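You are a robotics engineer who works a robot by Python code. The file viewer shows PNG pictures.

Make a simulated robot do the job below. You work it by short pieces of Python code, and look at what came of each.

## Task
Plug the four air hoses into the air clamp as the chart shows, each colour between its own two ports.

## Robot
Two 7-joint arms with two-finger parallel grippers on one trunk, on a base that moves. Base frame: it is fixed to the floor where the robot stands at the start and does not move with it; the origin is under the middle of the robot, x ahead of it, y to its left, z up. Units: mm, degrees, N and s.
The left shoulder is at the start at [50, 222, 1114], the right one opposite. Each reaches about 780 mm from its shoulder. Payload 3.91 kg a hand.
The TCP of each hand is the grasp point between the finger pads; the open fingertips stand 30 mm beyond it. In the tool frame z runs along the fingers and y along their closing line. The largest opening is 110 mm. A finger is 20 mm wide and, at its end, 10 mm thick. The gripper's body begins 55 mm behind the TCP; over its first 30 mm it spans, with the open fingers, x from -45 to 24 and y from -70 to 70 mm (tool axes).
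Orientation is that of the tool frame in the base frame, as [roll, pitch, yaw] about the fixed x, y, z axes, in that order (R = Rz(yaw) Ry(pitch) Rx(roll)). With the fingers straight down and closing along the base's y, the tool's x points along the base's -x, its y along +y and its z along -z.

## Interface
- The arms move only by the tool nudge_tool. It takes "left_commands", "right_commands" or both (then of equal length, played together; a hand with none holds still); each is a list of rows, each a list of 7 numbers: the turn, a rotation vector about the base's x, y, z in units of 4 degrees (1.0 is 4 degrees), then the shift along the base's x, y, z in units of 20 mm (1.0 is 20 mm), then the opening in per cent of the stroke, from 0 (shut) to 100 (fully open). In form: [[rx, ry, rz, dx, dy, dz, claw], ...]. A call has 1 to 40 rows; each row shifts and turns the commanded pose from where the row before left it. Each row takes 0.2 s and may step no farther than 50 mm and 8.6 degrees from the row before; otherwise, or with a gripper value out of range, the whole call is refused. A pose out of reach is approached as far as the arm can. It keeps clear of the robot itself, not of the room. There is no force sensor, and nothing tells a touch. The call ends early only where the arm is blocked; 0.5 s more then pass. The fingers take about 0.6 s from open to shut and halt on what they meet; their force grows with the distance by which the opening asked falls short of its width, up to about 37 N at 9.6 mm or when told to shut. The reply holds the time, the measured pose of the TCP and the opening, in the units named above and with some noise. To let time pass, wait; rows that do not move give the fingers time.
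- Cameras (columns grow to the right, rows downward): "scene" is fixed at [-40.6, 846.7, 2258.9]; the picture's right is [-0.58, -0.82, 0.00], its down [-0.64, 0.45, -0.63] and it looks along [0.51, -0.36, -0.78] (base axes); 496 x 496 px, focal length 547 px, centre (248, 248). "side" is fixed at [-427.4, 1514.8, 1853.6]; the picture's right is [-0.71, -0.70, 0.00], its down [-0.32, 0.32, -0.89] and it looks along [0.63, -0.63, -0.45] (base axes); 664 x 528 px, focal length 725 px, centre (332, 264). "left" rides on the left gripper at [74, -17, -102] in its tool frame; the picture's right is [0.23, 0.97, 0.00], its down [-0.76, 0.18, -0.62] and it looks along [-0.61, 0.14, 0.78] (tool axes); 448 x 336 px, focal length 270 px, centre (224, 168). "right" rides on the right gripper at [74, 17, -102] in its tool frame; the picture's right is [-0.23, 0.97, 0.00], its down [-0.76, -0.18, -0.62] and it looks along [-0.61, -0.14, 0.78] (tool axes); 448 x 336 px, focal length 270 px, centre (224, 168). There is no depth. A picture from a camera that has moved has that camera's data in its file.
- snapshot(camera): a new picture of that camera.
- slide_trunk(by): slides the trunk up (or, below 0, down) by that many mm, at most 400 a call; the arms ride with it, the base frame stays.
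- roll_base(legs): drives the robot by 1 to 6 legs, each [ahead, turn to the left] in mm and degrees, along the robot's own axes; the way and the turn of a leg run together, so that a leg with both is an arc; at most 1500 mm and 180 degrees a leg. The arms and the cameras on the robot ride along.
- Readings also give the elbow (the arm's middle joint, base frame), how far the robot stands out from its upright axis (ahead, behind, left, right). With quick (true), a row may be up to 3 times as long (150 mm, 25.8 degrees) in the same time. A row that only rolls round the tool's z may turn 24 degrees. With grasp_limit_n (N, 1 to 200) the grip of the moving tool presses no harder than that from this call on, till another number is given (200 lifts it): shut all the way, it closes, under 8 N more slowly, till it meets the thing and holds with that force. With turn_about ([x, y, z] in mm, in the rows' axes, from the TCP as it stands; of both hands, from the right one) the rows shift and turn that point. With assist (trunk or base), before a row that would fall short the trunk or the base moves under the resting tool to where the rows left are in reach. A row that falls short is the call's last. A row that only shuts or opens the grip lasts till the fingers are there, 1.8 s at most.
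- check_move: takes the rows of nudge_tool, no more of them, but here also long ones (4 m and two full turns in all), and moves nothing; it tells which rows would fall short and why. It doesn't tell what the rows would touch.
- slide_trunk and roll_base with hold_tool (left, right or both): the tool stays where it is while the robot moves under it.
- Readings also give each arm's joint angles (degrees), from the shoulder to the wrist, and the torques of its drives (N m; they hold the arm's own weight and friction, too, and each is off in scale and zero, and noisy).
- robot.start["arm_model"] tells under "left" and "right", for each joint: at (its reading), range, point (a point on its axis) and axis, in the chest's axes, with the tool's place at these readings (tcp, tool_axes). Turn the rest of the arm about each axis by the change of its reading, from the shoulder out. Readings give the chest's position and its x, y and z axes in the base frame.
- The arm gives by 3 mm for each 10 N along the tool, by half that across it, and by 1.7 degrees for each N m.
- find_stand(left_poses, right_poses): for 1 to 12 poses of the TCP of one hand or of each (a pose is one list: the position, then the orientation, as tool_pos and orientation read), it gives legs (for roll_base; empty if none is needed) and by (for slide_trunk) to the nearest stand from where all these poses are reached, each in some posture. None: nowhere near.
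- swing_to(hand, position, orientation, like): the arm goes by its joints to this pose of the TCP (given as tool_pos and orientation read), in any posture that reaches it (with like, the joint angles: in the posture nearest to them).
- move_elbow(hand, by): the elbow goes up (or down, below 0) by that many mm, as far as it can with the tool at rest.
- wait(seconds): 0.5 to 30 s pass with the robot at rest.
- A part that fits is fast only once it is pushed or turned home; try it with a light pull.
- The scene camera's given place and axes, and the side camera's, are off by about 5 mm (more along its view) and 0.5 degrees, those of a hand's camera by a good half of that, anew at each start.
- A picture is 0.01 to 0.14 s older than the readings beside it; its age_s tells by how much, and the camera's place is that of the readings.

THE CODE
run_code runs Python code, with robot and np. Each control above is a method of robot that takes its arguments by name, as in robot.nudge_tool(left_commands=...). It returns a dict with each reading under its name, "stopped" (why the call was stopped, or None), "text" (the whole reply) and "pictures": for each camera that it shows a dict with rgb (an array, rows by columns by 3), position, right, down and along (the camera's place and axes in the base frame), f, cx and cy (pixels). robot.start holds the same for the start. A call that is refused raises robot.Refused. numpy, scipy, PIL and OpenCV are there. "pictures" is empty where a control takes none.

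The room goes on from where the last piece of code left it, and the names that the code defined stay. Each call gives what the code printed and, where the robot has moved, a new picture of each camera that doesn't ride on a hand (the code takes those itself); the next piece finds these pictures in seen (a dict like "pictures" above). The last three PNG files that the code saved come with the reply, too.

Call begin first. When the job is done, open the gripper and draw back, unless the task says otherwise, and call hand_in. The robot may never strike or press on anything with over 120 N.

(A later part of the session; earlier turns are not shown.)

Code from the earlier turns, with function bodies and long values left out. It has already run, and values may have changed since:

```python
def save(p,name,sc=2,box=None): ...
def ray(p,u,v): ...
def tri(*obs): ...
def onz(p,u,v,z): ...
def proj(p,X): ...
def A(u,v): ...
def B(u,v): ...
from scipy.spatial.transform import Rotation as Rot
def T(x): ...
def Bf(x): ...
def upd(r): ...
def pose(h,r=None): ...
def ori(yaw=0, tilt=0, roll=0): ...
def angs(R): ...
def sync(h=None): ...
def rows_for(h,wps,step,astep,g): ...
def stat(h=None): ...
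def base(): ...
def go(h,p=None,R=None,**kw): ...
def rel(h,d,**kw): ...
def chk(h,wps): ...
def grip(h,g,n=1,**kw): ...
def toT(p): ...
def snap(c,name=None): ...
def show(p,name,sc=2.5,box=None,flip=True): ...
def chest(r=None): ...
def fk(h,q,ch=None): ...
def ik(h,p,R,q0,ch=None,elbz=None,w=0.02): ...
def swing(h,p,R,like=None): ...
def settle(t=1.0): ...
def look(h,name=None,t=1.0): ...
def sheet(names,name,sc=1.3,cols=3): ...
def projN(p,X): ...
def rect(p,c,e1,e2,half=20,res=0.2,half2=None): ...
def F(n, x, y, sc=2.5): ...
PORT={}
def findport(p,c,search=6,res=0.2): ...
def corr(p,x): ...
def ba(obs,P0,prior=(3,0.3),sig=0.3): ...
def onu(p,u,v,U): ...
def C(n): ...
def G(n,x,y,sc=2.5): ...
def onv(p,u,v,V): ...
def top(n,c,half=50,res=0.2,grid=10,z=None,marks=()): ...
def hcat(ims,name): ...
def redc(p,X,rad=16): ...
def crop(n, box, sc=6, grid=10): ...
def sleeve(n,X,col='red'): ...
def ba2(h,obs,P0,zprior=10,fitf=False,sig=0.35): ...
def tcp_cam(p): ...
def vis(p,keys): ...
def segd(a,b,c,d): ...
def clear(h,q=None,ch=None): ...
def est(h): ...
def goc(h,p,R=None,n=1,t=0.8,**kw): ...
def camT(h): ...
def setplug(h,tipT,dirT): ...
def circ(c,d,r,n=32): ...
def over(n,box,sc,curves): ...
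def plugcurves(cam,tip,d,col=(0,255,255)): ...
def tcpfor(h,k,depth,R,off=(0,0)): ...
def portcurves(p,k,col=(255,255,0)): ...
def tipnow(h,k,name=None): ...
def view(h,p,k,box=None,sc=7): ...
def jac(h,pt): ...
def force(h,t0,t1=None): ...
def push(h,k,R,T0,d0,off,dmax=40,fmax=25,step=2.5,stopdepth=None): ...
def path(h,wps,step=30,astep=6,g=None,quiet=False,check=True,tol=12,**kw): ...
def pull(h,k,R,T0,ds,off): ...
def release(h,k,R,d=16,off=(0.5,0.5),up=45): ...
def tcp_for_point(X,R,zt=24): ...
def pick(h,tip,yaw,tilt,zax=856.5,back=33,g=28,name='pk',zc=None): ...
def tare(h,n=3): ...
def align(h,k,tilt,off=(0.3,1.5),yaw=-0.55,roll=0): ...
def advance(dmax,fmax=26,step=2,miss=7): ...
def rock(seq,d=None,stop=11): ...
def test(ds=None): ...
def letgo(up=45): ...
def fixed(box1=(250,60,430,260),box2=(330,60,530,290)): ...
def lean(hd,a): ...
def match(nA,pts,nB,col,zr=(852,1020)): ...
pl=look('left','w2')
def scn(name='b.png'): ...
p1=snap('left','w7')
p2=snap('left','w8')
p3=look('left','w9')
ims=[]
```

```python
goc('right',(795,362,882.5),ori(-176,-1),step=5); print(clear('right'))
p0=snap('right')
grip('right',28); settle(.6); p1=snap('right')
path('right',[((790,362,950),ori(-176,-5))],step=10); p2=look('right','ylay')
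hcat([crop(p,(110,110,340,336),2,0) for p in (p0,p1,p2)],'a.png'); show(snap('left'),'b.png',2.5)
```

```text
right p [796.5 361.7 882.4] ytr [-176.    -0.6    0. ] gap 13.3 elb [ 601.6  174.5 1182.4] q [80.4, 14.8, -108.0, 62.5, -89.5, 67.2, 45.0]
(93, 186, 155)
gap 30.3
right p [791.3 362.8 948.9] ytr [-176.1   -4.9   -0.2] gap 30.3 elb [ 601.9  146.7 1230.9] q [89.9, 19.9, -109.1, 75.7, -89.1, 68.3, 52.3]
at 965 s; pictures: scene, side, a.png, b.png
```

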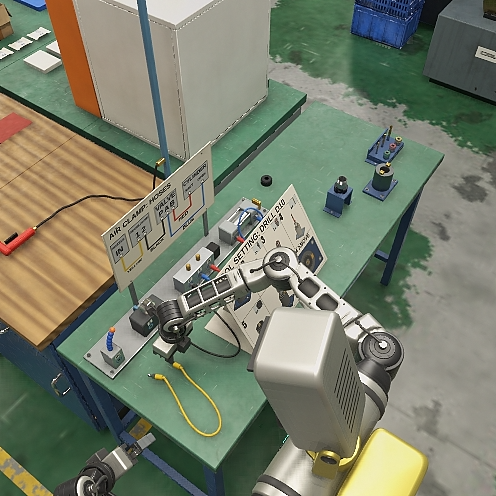

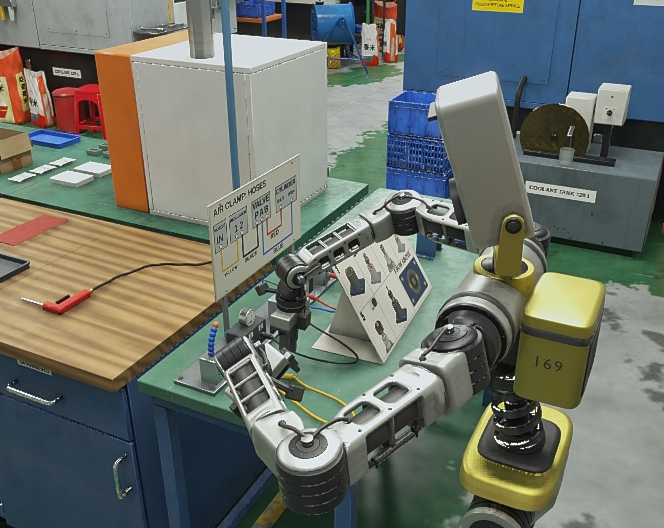

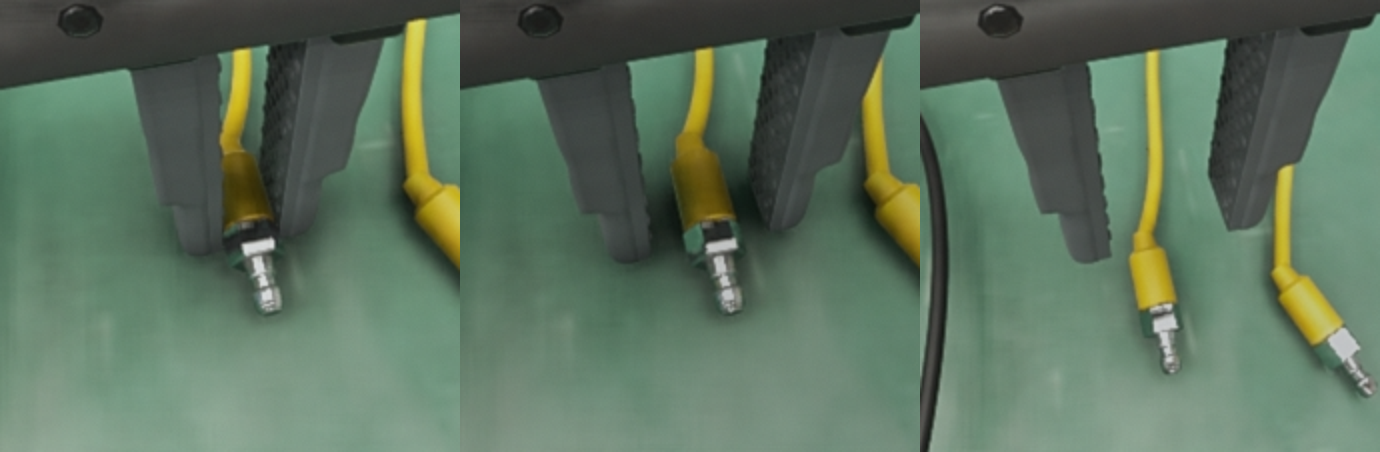

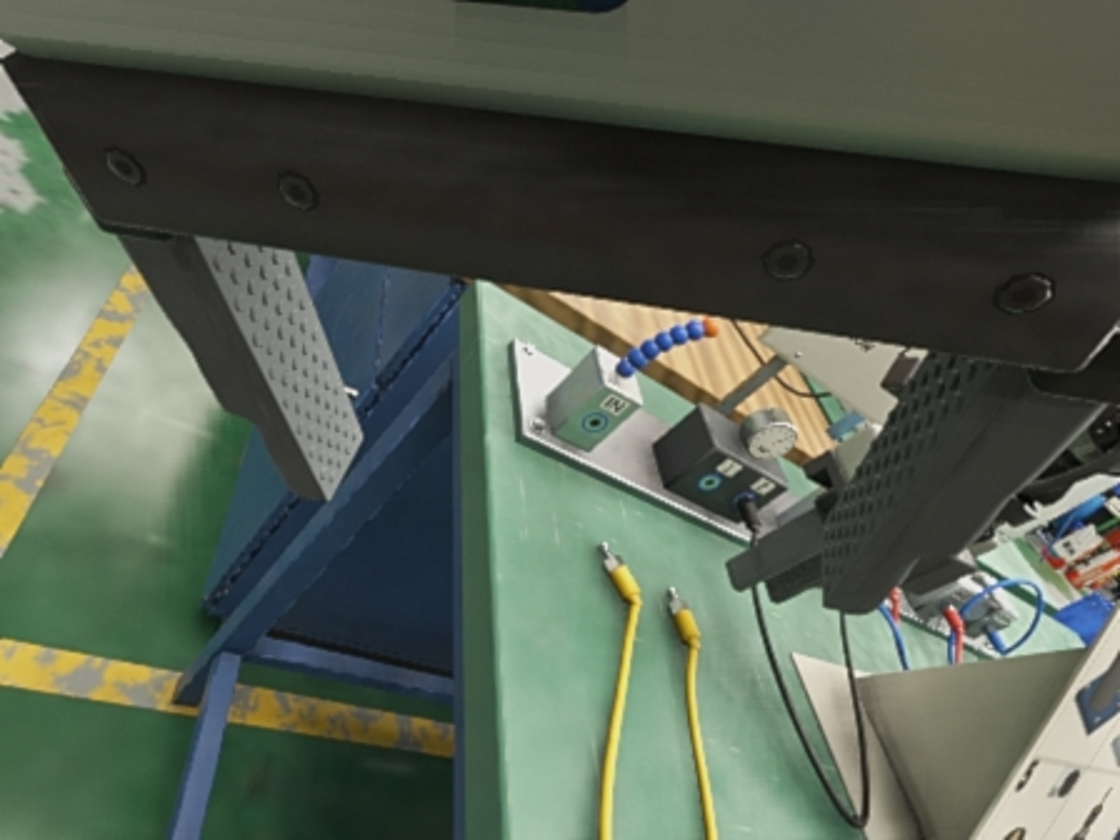

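```python
path('right',[((770,360,1080),ori(-176,-12)),((680,320,1220),ori(-170,-20)),((560,130,1220),ori(-110,0)),((520,40,1180),ori(-50,10))],step=20)
path('left',[((720,560,1060),ori(0,15,-10)),((800,430,990),ori(20,15))],step=20,g=28)
pl=look('left','y5'); show(pl,'a.png',2.5)
top('y5',(815,400,856.5),half=70,res=0.175,grid=10).save('b.png')
for k in ('IN','1','2'): print(k,PORT[k],findport(pl,PORT[k]))
```

```text
Traceback (most recent call last):
  File "code137", line 1, in <module>
    path('right',[((770,360,1080),ori(-176,-12)),((680,320,1220),ori(-170,-20)),((560,130,1220),ori(-110,0)),((520,40,1180),ori(-50,10))],step=20)
    ~~~~^^^^^^^^^^^^^^^^^^^^^^^^^^^^^^^^^^^^^^^^^^^^^^^^^^^^^^^^^^^^^^^^^^^^^^^^^^^^^^^^^^^^^^^^^^^^^^^^^^^^^^^^^^^^^^^^^^^^^^^^^^^^^^^^^^^^^^^^^^
  File "code41", line 8, in path
    if 'every row is in reach' not in c['text']: raise RuntimeError(c['text'])
                                                 ^^^^^^^^^^^^^^^^^^^^^^^^^^^^^
RuntimeError: right hand would fall short: row 34, 35, 36, 37, 38, 39 (row 34: joint 1, 6 at its end (1 is at the shoulder); short by 8.0 mm and 4.0 degrees; another posture of the arm reaches the last pose; with assist the robot looks for a place from which the rows are in reach)
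at 965 s; pictures: scene, side
```

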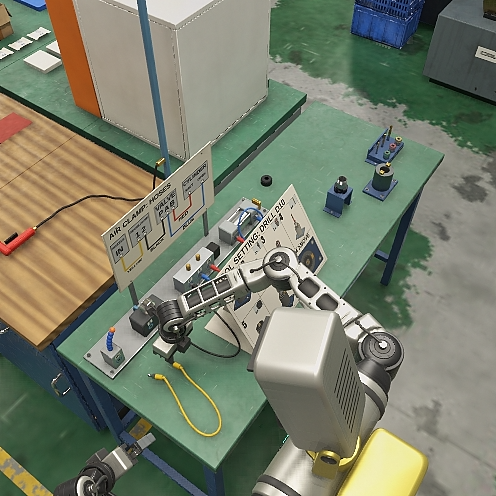

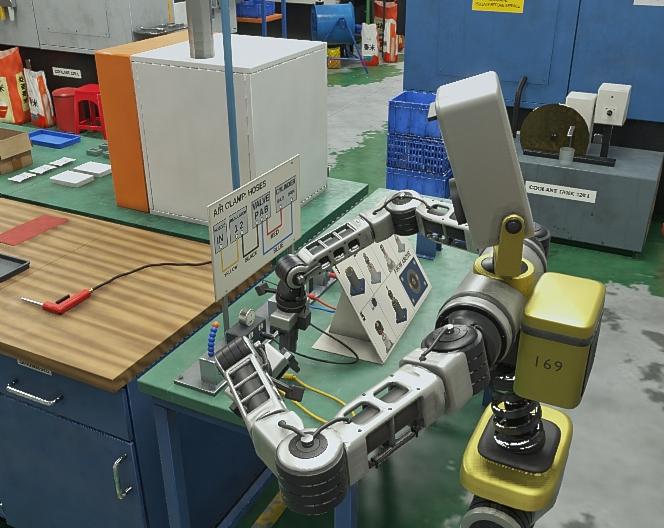

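```python
LF=lambda a,yaw: Rot.from_euler('y',-a,degrees=True).as_matrix()@ori(yaw,0)
print(angs(LF(40,-180)),angs(LF(40,0)))
path('right',[((770,360,1080),ori(-176,-15)),((700,320,1220),LF(40,-170)),((640,80,1250),LF(50,-150))],step=20); print(clear('right'))
path('right',[((600,-40,1230),LF(50,-90))],step=20); print(clear('right'))
```

```text
[180. -40.   0.] [-0. 40.  0.]
right p [ 638.2   81.3 1251.7] ytr [-159.4  -45.9   22.4] gap 30.3 elb [ 295.1  -63.6 1221.7] q [129.5, 98.5, -91.4, 132.4, -96.5, 80.2, 4.2]
(387, 475, 198)
right p [ 600.5  -39.1 1228.9] ytr [-90.    0.2  50.1] gap 30.3 elb [ 237.3  -43.9 1160. ] q [132.4, 114.8, -91.9, 119.9, -91.7, 80.7, -85.1]
(406, 475, 217)
at 974 s; pictures: scene, side
```

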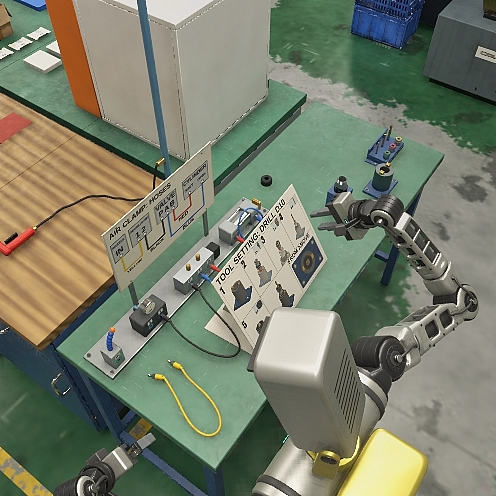

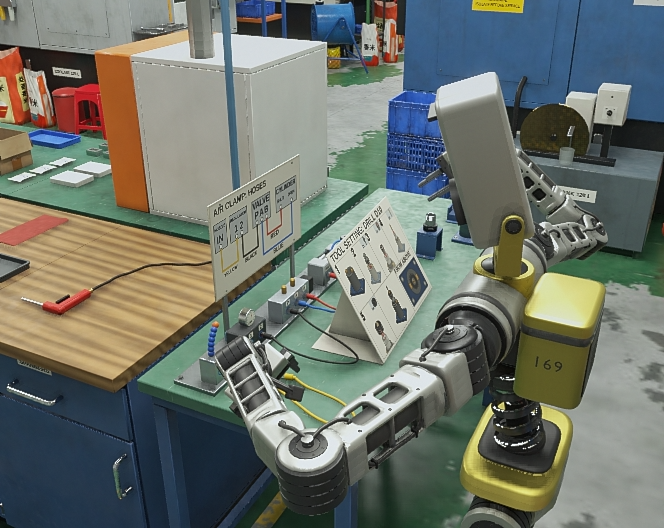

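```python
path('left',[((720,560,1060),ori(0,15,-10)),((810,410,975),ori(5,15))],step=20,g=28)
pl=look('left','y5'); show(pl,'a.png',2.5)
top('y5',(815,400,856.5),half=70,res=0.175,grid=10).save('b.png')
for k in ('IN','1'): print(k,PORT[k],findport(pl,PORT[k]))
```

```text
left p [808.4 410.8 972.4] ytr [ 4.9 14.9  0.1] gap 31.0 elb [ 613.7  650.4 1195.6] q [83.1, -1.6, -95.4, 60.4, -107.6, 76.9, -109.7]
IN [923.  452.3 890.5] (array([923. , 449.3, 892.7]), 0.9835224747657776, array([231., 172.]))
1 [921.6 322.  890.6] (array([921.6, 321.5, 892.8]), 0.9873306751251221, array([ 97.7, 139.7]))
at 978 s; pictures: scene, side, a.png, b.png
```

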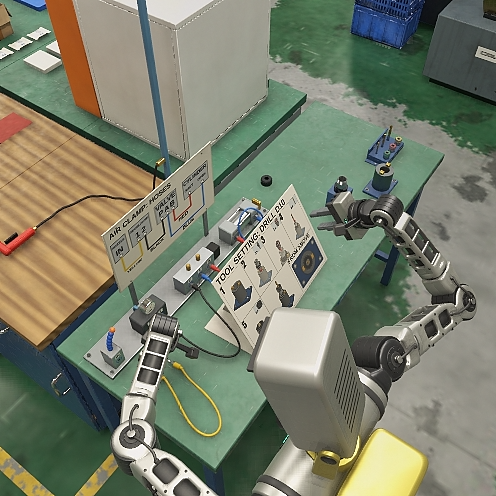

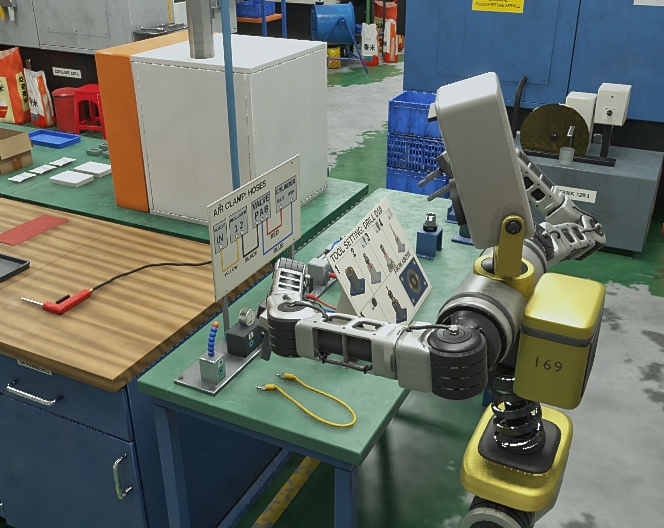

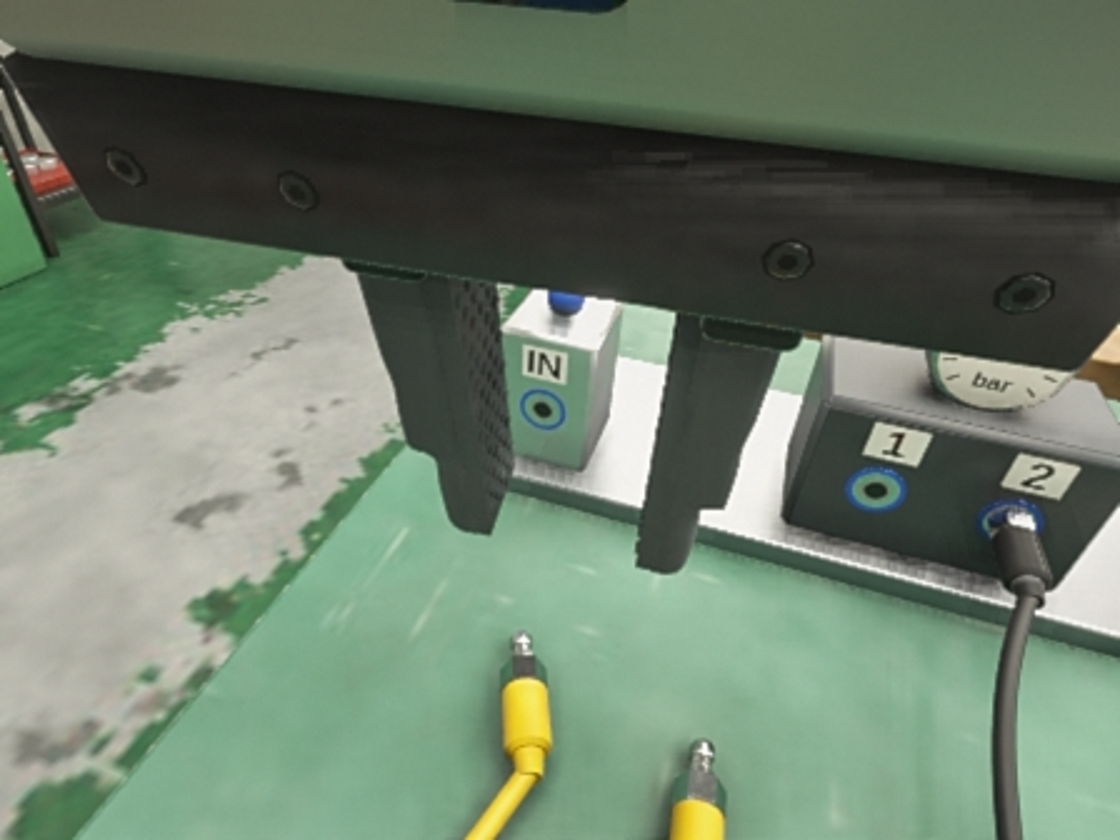

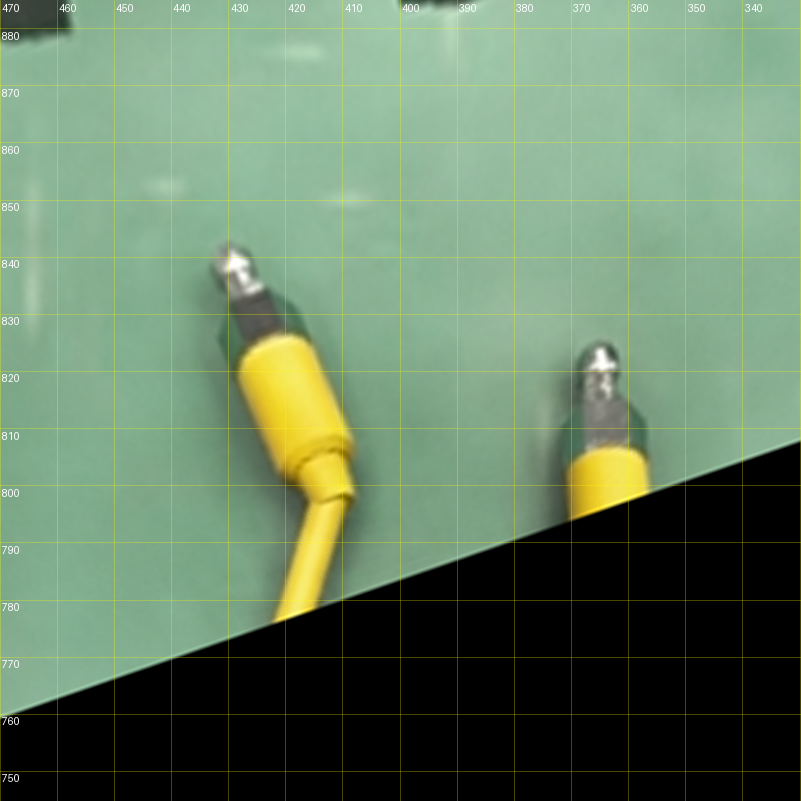

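```python
obs={'IN':[],'1':[]}
def addobs(p):
    for k in obs:
        X,s,uv=findport(p,PORT[k])
        if s>0.93 and 8<uv[0]<440 and 8<uv[1]<328: obs[k].append((p,uv[0],uv[1]))
        print('  ',k,X,round(s,3))
addobs(pl)
for p,R in [((860,455,960),ori(0,15)),((800,470,925),ori(0,28)),((880,440,975),ori(0,8)),((800,400,925),ori(0,28)),((800,335,930),ori(0,25)),((865,325,965),ori(0,14))]:
    path('left',[(p,R)],step=15,quiet=True); print(clear('left'))
    for i in range(2): addobs(look('left',None,.8))
for k in obs: print(k,PORT[k],tri(*obs[k]))
stat('left')
```

```text
IN [923.  449.3 892.7] 0.984
   1 [921.6 321.5 892.8] 0.987
(245, 479, 245)
   IN [923.  450.1 893. ] 0.974
   1 [921.6 322.5 892.9] 0.979
   IN [923.  450.1 893.1] 0.975
   1 [921.6 322.6 893. ] 0.98
(265, 543, 265)
   IN [923.  449.8 891.6] 0.359
   1 [921.6 321.1 892.1] 0.976
   IN [923.  449.8 891.7] 0.371
   1 [921.6 321.2 892.1] 0.977
Traceback (most recent call last):
  File "code140", line 9, in <module>
    path('left',[(p,R)],step=15,quiet=True); print(clear('left'))
    ~~~~^^^^^^^^^^^^^^^^^^^^^^^^^^^^^^^^^^^
  File "code41", line 8, in path
    if 'every row is in reach' not in c['text']: raise RuntimeError(c['text'])
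                                                 ^^^^^^^^^^^^^^^^^^^^^^^^^^^^^
RuntimeError: left hand would fall short: row 7 (row 7: the arm is stretched; short by 3.0 mm and 1.0 degrees; the last pose is in reach with the trunk moved by -50.0 mm; with assist the robot looks for a place from which the rows are in reach)
at 984 s; pictures: scene, side
```

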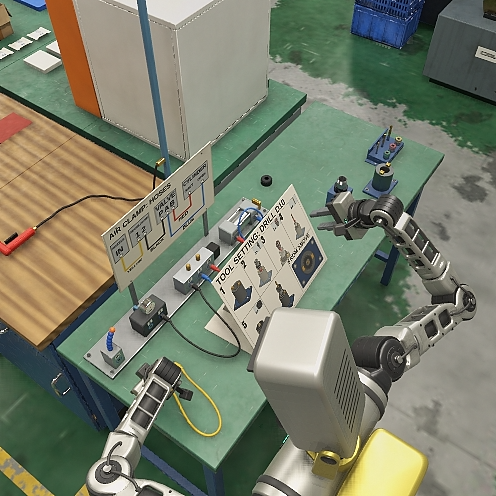

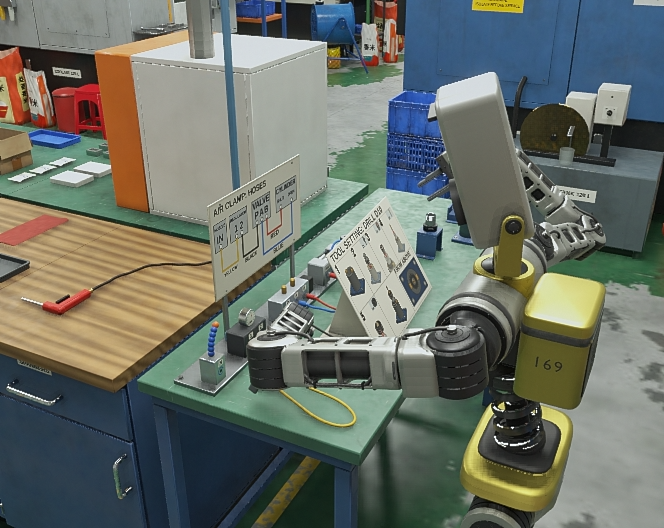

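```python
path('left',[((780,500,1020),ori(10,20)),((700,650,1100),ori(25,15))],step=20)
r=upd(robot.roll_base(legs=[[0,-32]])); print(r['stopped']); settle(1.5); sync(); base(); stat()
```

```text
left p [ 700.6  651.4 1099.7] ytr [24.9 15.3 -0.2] gap 31.0 elb [ 525.2  891.  1262.7] q [97.5, 49.1, -89.1, 116.5, -97.9, 94.1, -88.1]
None
base [265.6 454.2] -31.5 chest [ 266.9  457.3 1235. ] [-476.0, 6.0] [463.0, 293.0, 492.0, 555.0] t 991.3
left p [ 737.3  397.1 1100.3] ytr [-6.5 15.2 -0.3] gap 31.0 elb [ 715.5  688.7 1261.5] q [97.5, 48.9, -89.0, 116.5, -97.9, 94.2, -88.0]
right p [ 292.2 -140.6 1228.1] ytr [-121.4    0.2   50. ] gap 30.3 elb [ -16.6   43.7 1159.8] q [134.3, 114.7, -93.1, 119.9, -92.1, 81.6, -85.0]
at 991 s; pictures: scene, side
```

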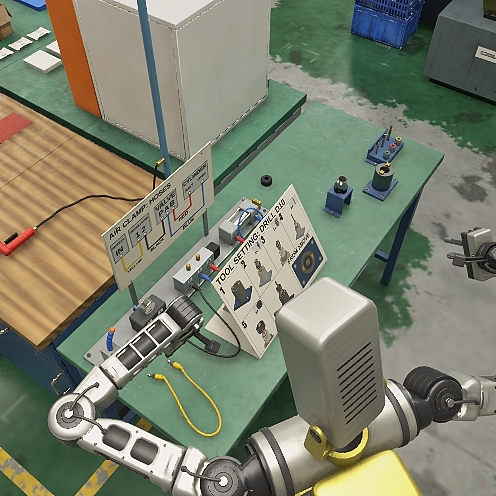

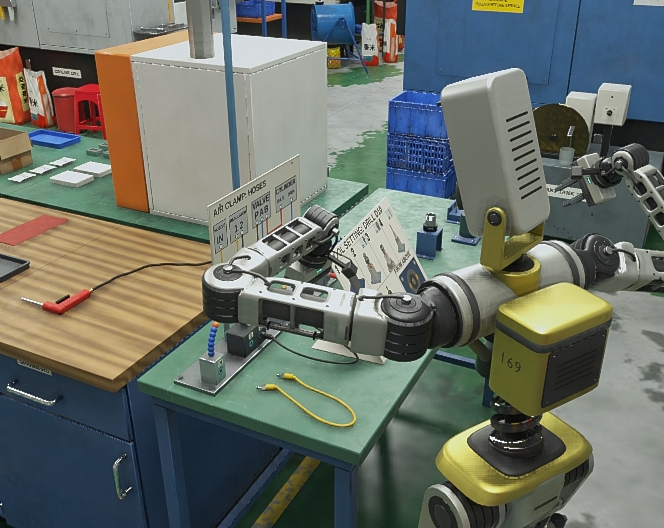

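```python
obs={'IN':[],'1':[]}
for p,R in [((810,410,975),ori(5,15)),((860,455,960),ori(0,15)),((880,450,975),ori(0,8)),((810,440,925),ori(0,28)),((800,400,925),ori(0,28)),((800,335,930),ori(0,25)),((865,325,965),ori(0,14))]:
    path('left',[(p,R)],step=15); print(clear('left'))
    for i in range(2): addobs(look('left',None,.8))
for k in obs: print(k,PORT[k],tri(*obs[k]))
```

```text
left p [808.1 409.6 974. ] ytr [ 4.8 14.9  0.1] gap 31.0 elb [ 714.3  687.4 1207. ] q [83.5, 48.3, -95.9, 101.0, -111.3, 80.7, -87.5]
(197, 484, 192)
   IN [923.  449.6 893.5] 0.981
   1 [921.6 322.2 893.8] 0.988
   IN [923.  449.6 893.5] 0.982
   1 [921.6 322.2 893.7] 0.988
left p [859.3 453.9 960.9] ytr [ 0.1 15.   0.4] gap 31.0 elb [ 705.9  715.8 1205.6] q [82.1, 54.0, -96.0, 94.2, -110.6, 74.3, -103.7]
(243, 506, 242)
   IN [923.  450.  893.1] 0.979
   1 [921.6 322.4 893. ] 0.982
   IN [923.  450.  893.1] 0.978
   1 [921.6 322.4 893. ] 0.982
left p [879.9 449.  974.9] ytr [-0.   7.8  0. ] gap 31.0 elb [ 715.1  696.5 1206.3] q [83.3, 50.5, -93.5, 83.0, -100.4, 77.6, -114.1]
(253, 493, 250)
   IN [923.  450.3 893.1] 0.988
   1 [921.6 323.  893.2] 0.981
   IN [923.  450.3 893.1] 0.989
   1 [921.6 322.9 893.2] 0.979
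left p [810.6 442.1 925.2] ytr [ 0.2 28.  -0.2] gap 31.0 elb [ 705.5  713.7 1192.2] q [76.7, 53.1, -102.0, 108.8, -134.8, 73.8, -80.3]
(235, 503, 234)
   IN [923.  449.3 893. ] 0.981
   1 [921.6 320.9 893.1] 0.956
   IN [923.  449.3 893. ] 0.981
   1 [921.6 320.9 893. ] 0.958
left p [799.9 400.3 925.7] ytr [ 0.1 27.9 -0.2] gap 31.0 elb [ 713.9  675.5 1185.1] q [76.4, 45.6, -100.8, 105.3, -133.8, 77.0, -77.8]
(198, 470, 198)
   IN [923.  459.3 884.3] 0.313
   1 [921.6 321.2 893.5] 0.986
   IN [923.  459.3 884.4] 0.305
   1 [921.6 321.3 893.6] 0.986
left p [800.5 334.3 930.7] ytr [ 0.1 25.   0.1] gap 31.0 elb [ 718.7  616.1 1177.1] q [77.1, 33.5, -98.1, 93.3, -127.4, 78.8, -80.4]
(132, 408, 132)
   IN [923.  448.2 892.9] 0.939
   1 [921.6 320.9 893. ] 0.614
   IN [923.  448.1 892.9] 0.945
   1 [921.6 320.8 893.1] 0.601
left p [865.  325.  968.6] ytr [ 0.1 14.  -0.1] gap 31.0 elb [ 720.   592.3 1195.8] q [80.9, 30.1, -91.5, 71.6, -109.3, 78.1, -103.6]
(126, 391, 123)
   IN [923.  446.8 895.4] 0.981
   1 [921.6 320.8 895.5] 0.988
   IN [923.  446.8 895.4] 0.981
   1 [921.6 320.8 895.5] 0.987
IN [923.  452.3 890.5] (array([925.3, 449.9, 891.7]), [0.4, 0.4, 0.6, 0.6, 1.1, 1.1, 0.5, 0.5, 0.4, 0.5, 1.1, 1.0])
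1 [921.6 322.  890.6] (array([923.1, 321.2, 892.5]), [0.5, 0.5, 0.7, 0.7, 1.1, 1.1, 0.9, 0.9, 0.6, 0.6, 1.1, 1.1])
at 1013 s; pictures: scene, side
```

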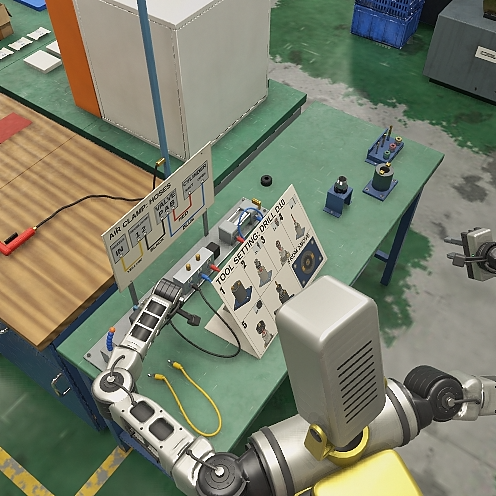

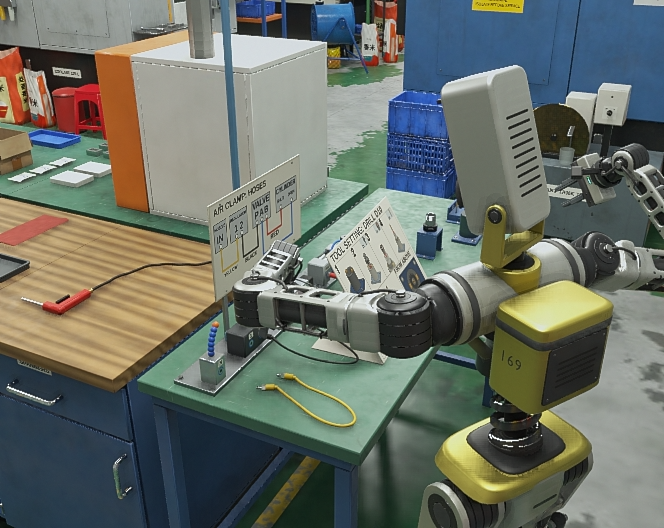

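```python
PORT['IN']=np.array([925.0,450.0,891.8]); PORT['1']=np.array([923.1,321.2,892.6])
path('left',[((820,400,960),ori(15,15))],step=15,quiet=True)
goc('left',(790,409,935),ori(22,15),step=15)
pl=look('left','y6'); show(pl,'a.png',2.5)
top('y6',(815,410,858),half=50,res=0.125,grid=10).save('b.png')
```

```text
left p [791.6 407.6 937. ] ytr [22.5 15.4  0. ] gap 31.0 elb [ 714.4  668.9 1182.2] q [76.0, 44.4, -93.8, 99.0, -116.8, 83.9, -67.5]
at 1019 s; pictures: scene, side, a.png, b.png
```

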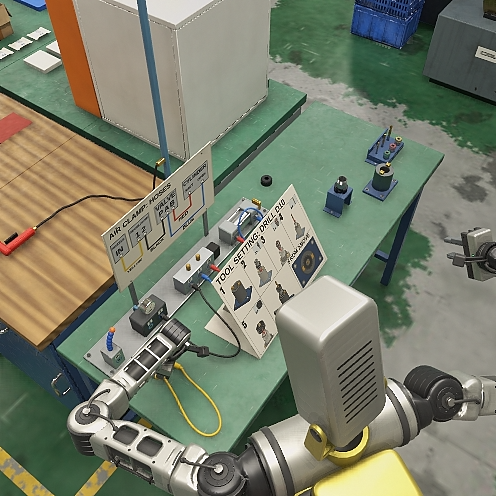

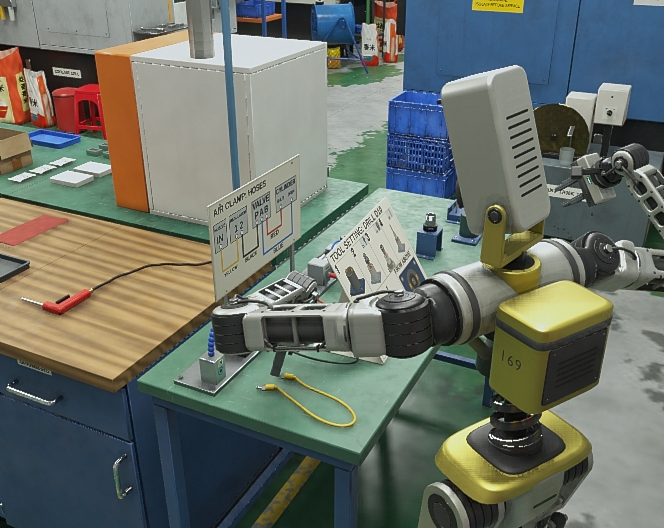

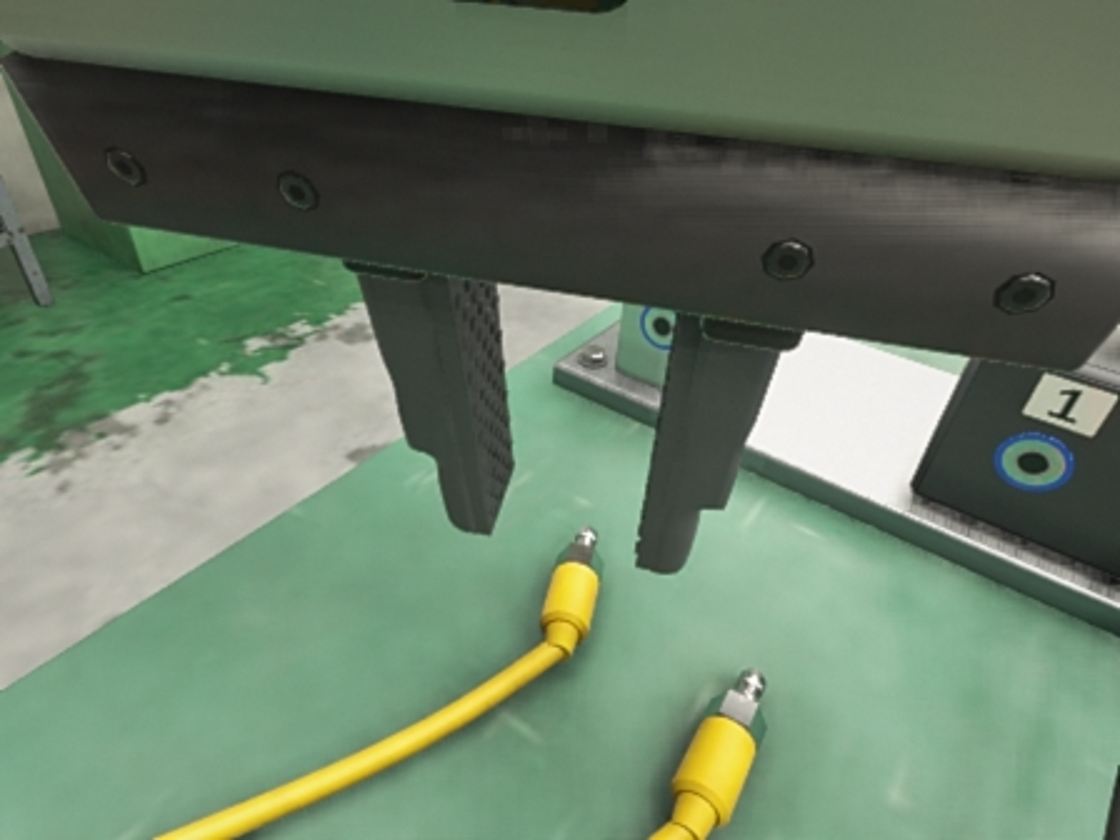

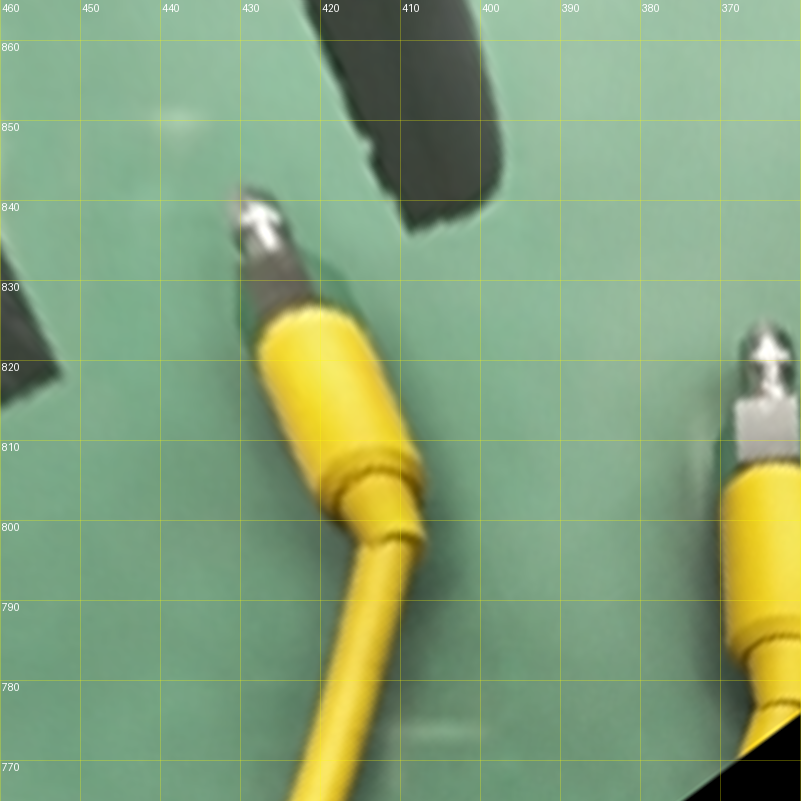

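```python
pick('left',(840.3,428.7),22,15,zax=857.8,back=32.5,name='ypkB'); stat('left')
```

```text
left p [804.5 414.1 898.3] ytr [21.9 14.8  0.3] gap 31.0 elb [ 714.8  667.4 1169.1] q [74.2, 43.5, -97.1, 93.5, -117.5, 77.9, -70.2]
(184, 459, 184)
left p [805.7 413.1 884.7] ytr [22.  15.4  0. ] gap 31.0 elb [ 715.   663.3 1161.5] q [72.7, 42.7, -97.7, 92.3, -119.4, 76.3, -69.4]
(186, 455, 186)
gap 12.6
(array([-30.2,   0. ,  35.8]), array([-1. ,  0. ,  0.3]))
left p [802.5 412.9 912.5] ytr [22.  15.4  0.1] gap 12.5 elb [ 713.   668.4 1176.3] q [75.5, 44.1, -96.4, 95.5, -117.3, 79.8, -69.5]
at 1028 s; pictures: scene, side, a.png
```

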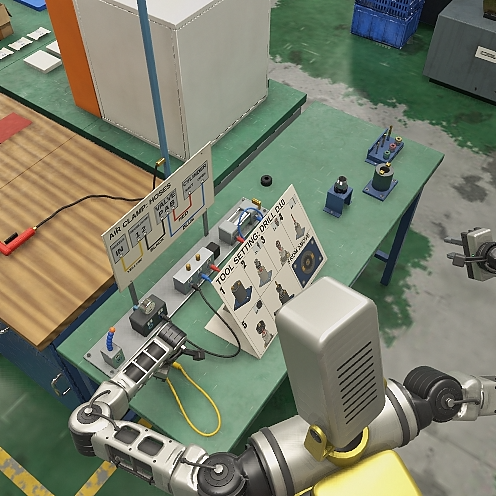

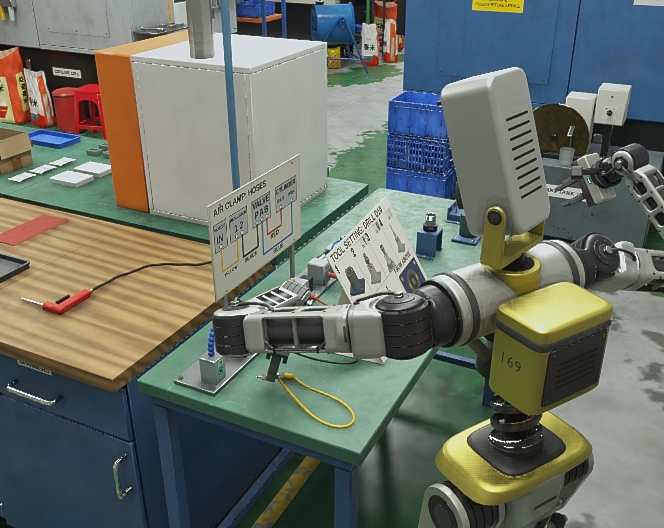

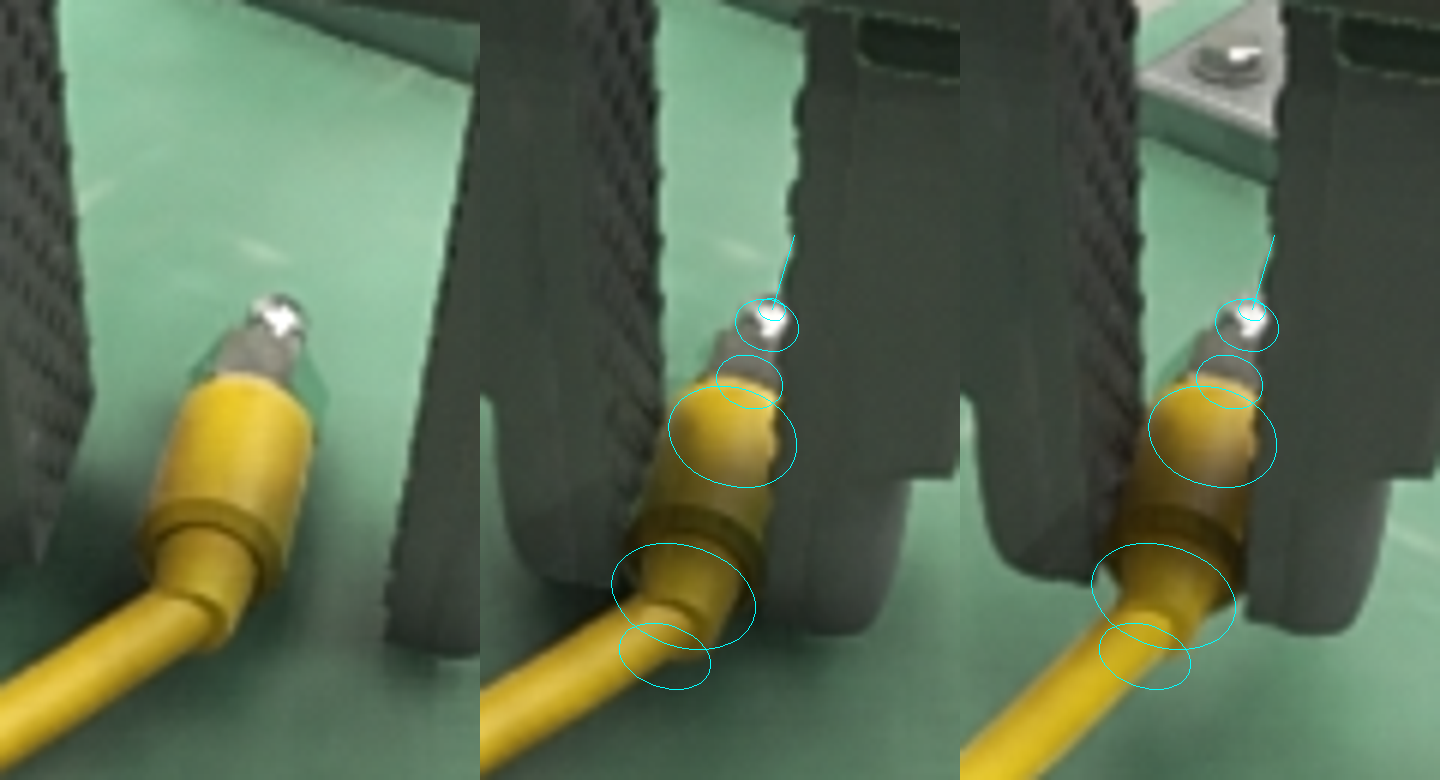

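```python
R=ori(-0.55,16.5)
go('left',tcpfor('left','IN',-25,R,(0,3)),R,step=10)
align('left','IN',16.5,off=(0,1.2)); show(snap('left'),'a.png',2.5)
```

```text
left p [861.9 447.9 920.9] ytr [-0.4 16.9  0. ] gap 12.5 elb [ 709.1  705.9 1187.9] q [77.2, 51.7, -97.1, 91.3, -116.0, 68.8, -101.7]
left p [876.6 449.6 918.1] ytr [-0.3 16.9  0. ] gap 12.5 elb [ 709.6  703.7 1188. ] q [77.0, 50.8, -96.8, 87.4, -114.9, 67.8, -104.6]
left p [882.8 450.8 919.3] ytr [-0.4 16.8  0.2] gap 12.5 elb [ 711.   700.3 1186.1] q [77.0, 50.4, -96.6, 85.8, -114.2, 67.7, -106.0]
(243, 492, 243)
tip-port [-3.7  0.9  1.4] cmd [-2.   0.   1.2] ytr [-0.3 16.4  0.3] gap 12.5
at 1038 s; pictures: scene, side, b.png, a.png
```

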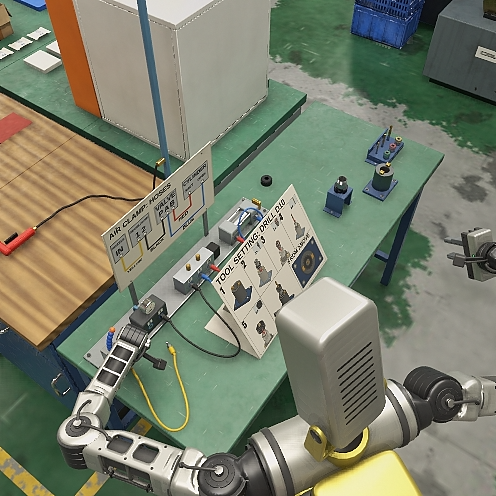

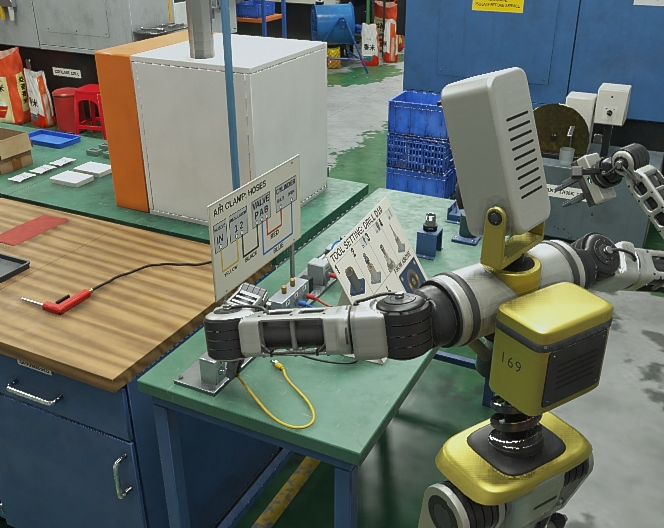

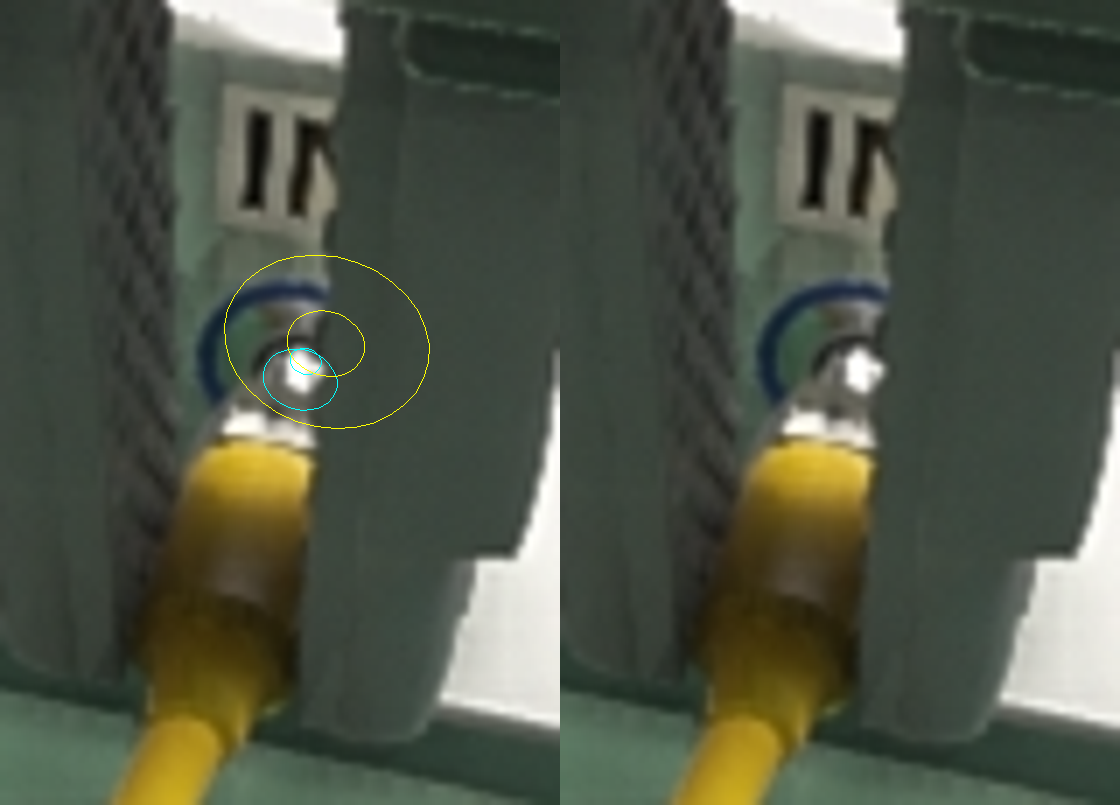

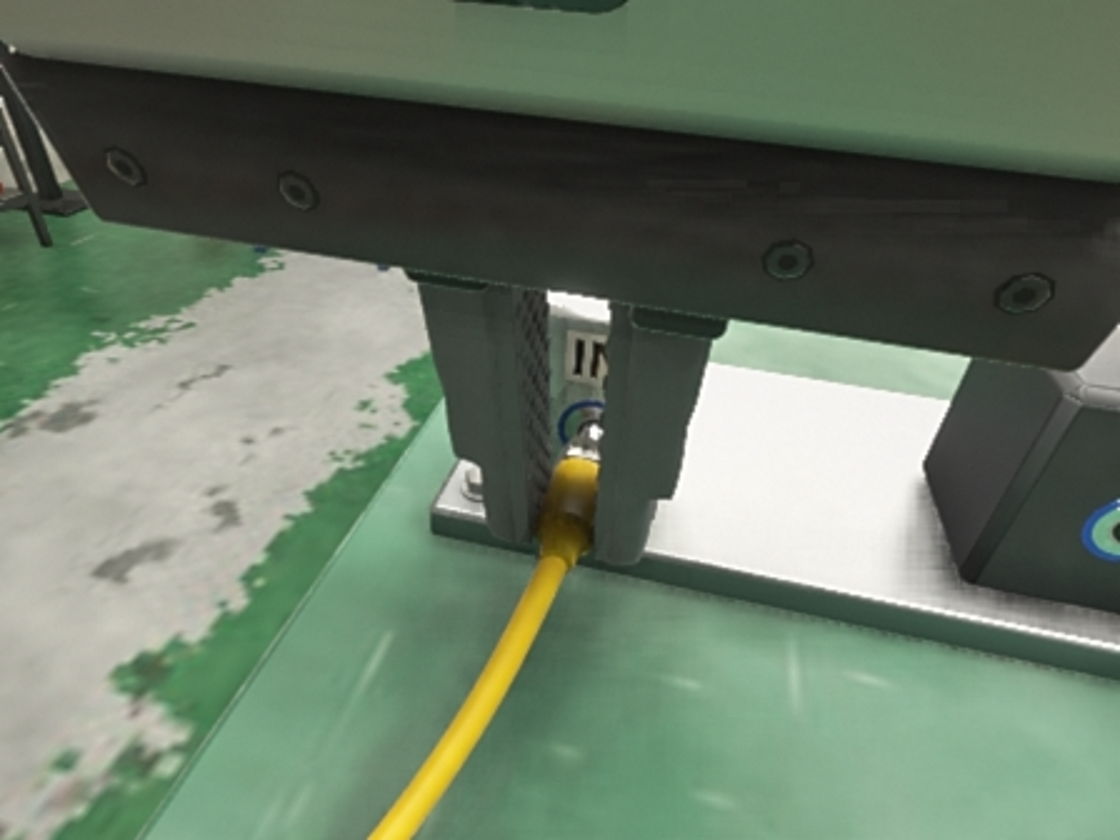

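```python
PORT['IN']=np.array([923.0,452.3,890.5])
R=ori(-0.55,16.5); ims=[]
for d,off in [(-12,(0,0)),(-12,(0,-8)),(-5,(0,0.5))]:
    goc('left',tcpfor('left','IN',d,R,off),R,step=4)
    t,p=tipnow('left','IN'); ims.append(view('left',p,'IN')); print(findport(p,PORT['IN']))
hcat(ims,'a.png')
```

```text
left p [871.1 451.6 915.5] ytr [-0.6 16.5 -0.2] gap 12.5 elb [ 711.   706.4 1185.1] q [76.6, 51.5, -96.7, 88.6, -114.8, 67.7, -104.3]
tip-port [-12.1  -0.7   0.1] cmd [-12.    0.1   0. ] ytr [-0.5 16.3 -0.2] gap 12.5
(array([923. , 450.5, 894.7]), 0.653477132320404, array([207.3, 174.4]))
left p [872.3 453.7 908.4] ytr [-0.6 16.5 -0.2] gap 12.5 elb [ 708.3  706.4 1178.7] q [75.7, 51.2, -96.9, 87.8, -115.3, 66.6, -104.3]
tip-port [-11.8   1.   -8.3] cmd [-12.    0.1  -8. ] ytr [-0.5 16.3 -0.2] gap 12.5
(array([923. , 450.5, 892.9]), 0.52569979429245, array([203.9, 184.3]))
left p [879.3 451.  916.2] ytr [-0.7 16.8  0. ] gap 12.5 elb [ 709.6  701.4 1186.1] q [76.6, 50.8, -96.5, 86.8, -114.8, 67.5, -105.4]
tip-port [-5.1 -1.2 -0.2] cmd [-5.   0.   0.5] ytr [-0.6 16.7  0. ] gap 12.5
(array([923. , 451.3, 893.4]), 0.42863306403160095, array([210.6, 170.2]))
at 1046 s; pictures: scene, side, a.png
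```

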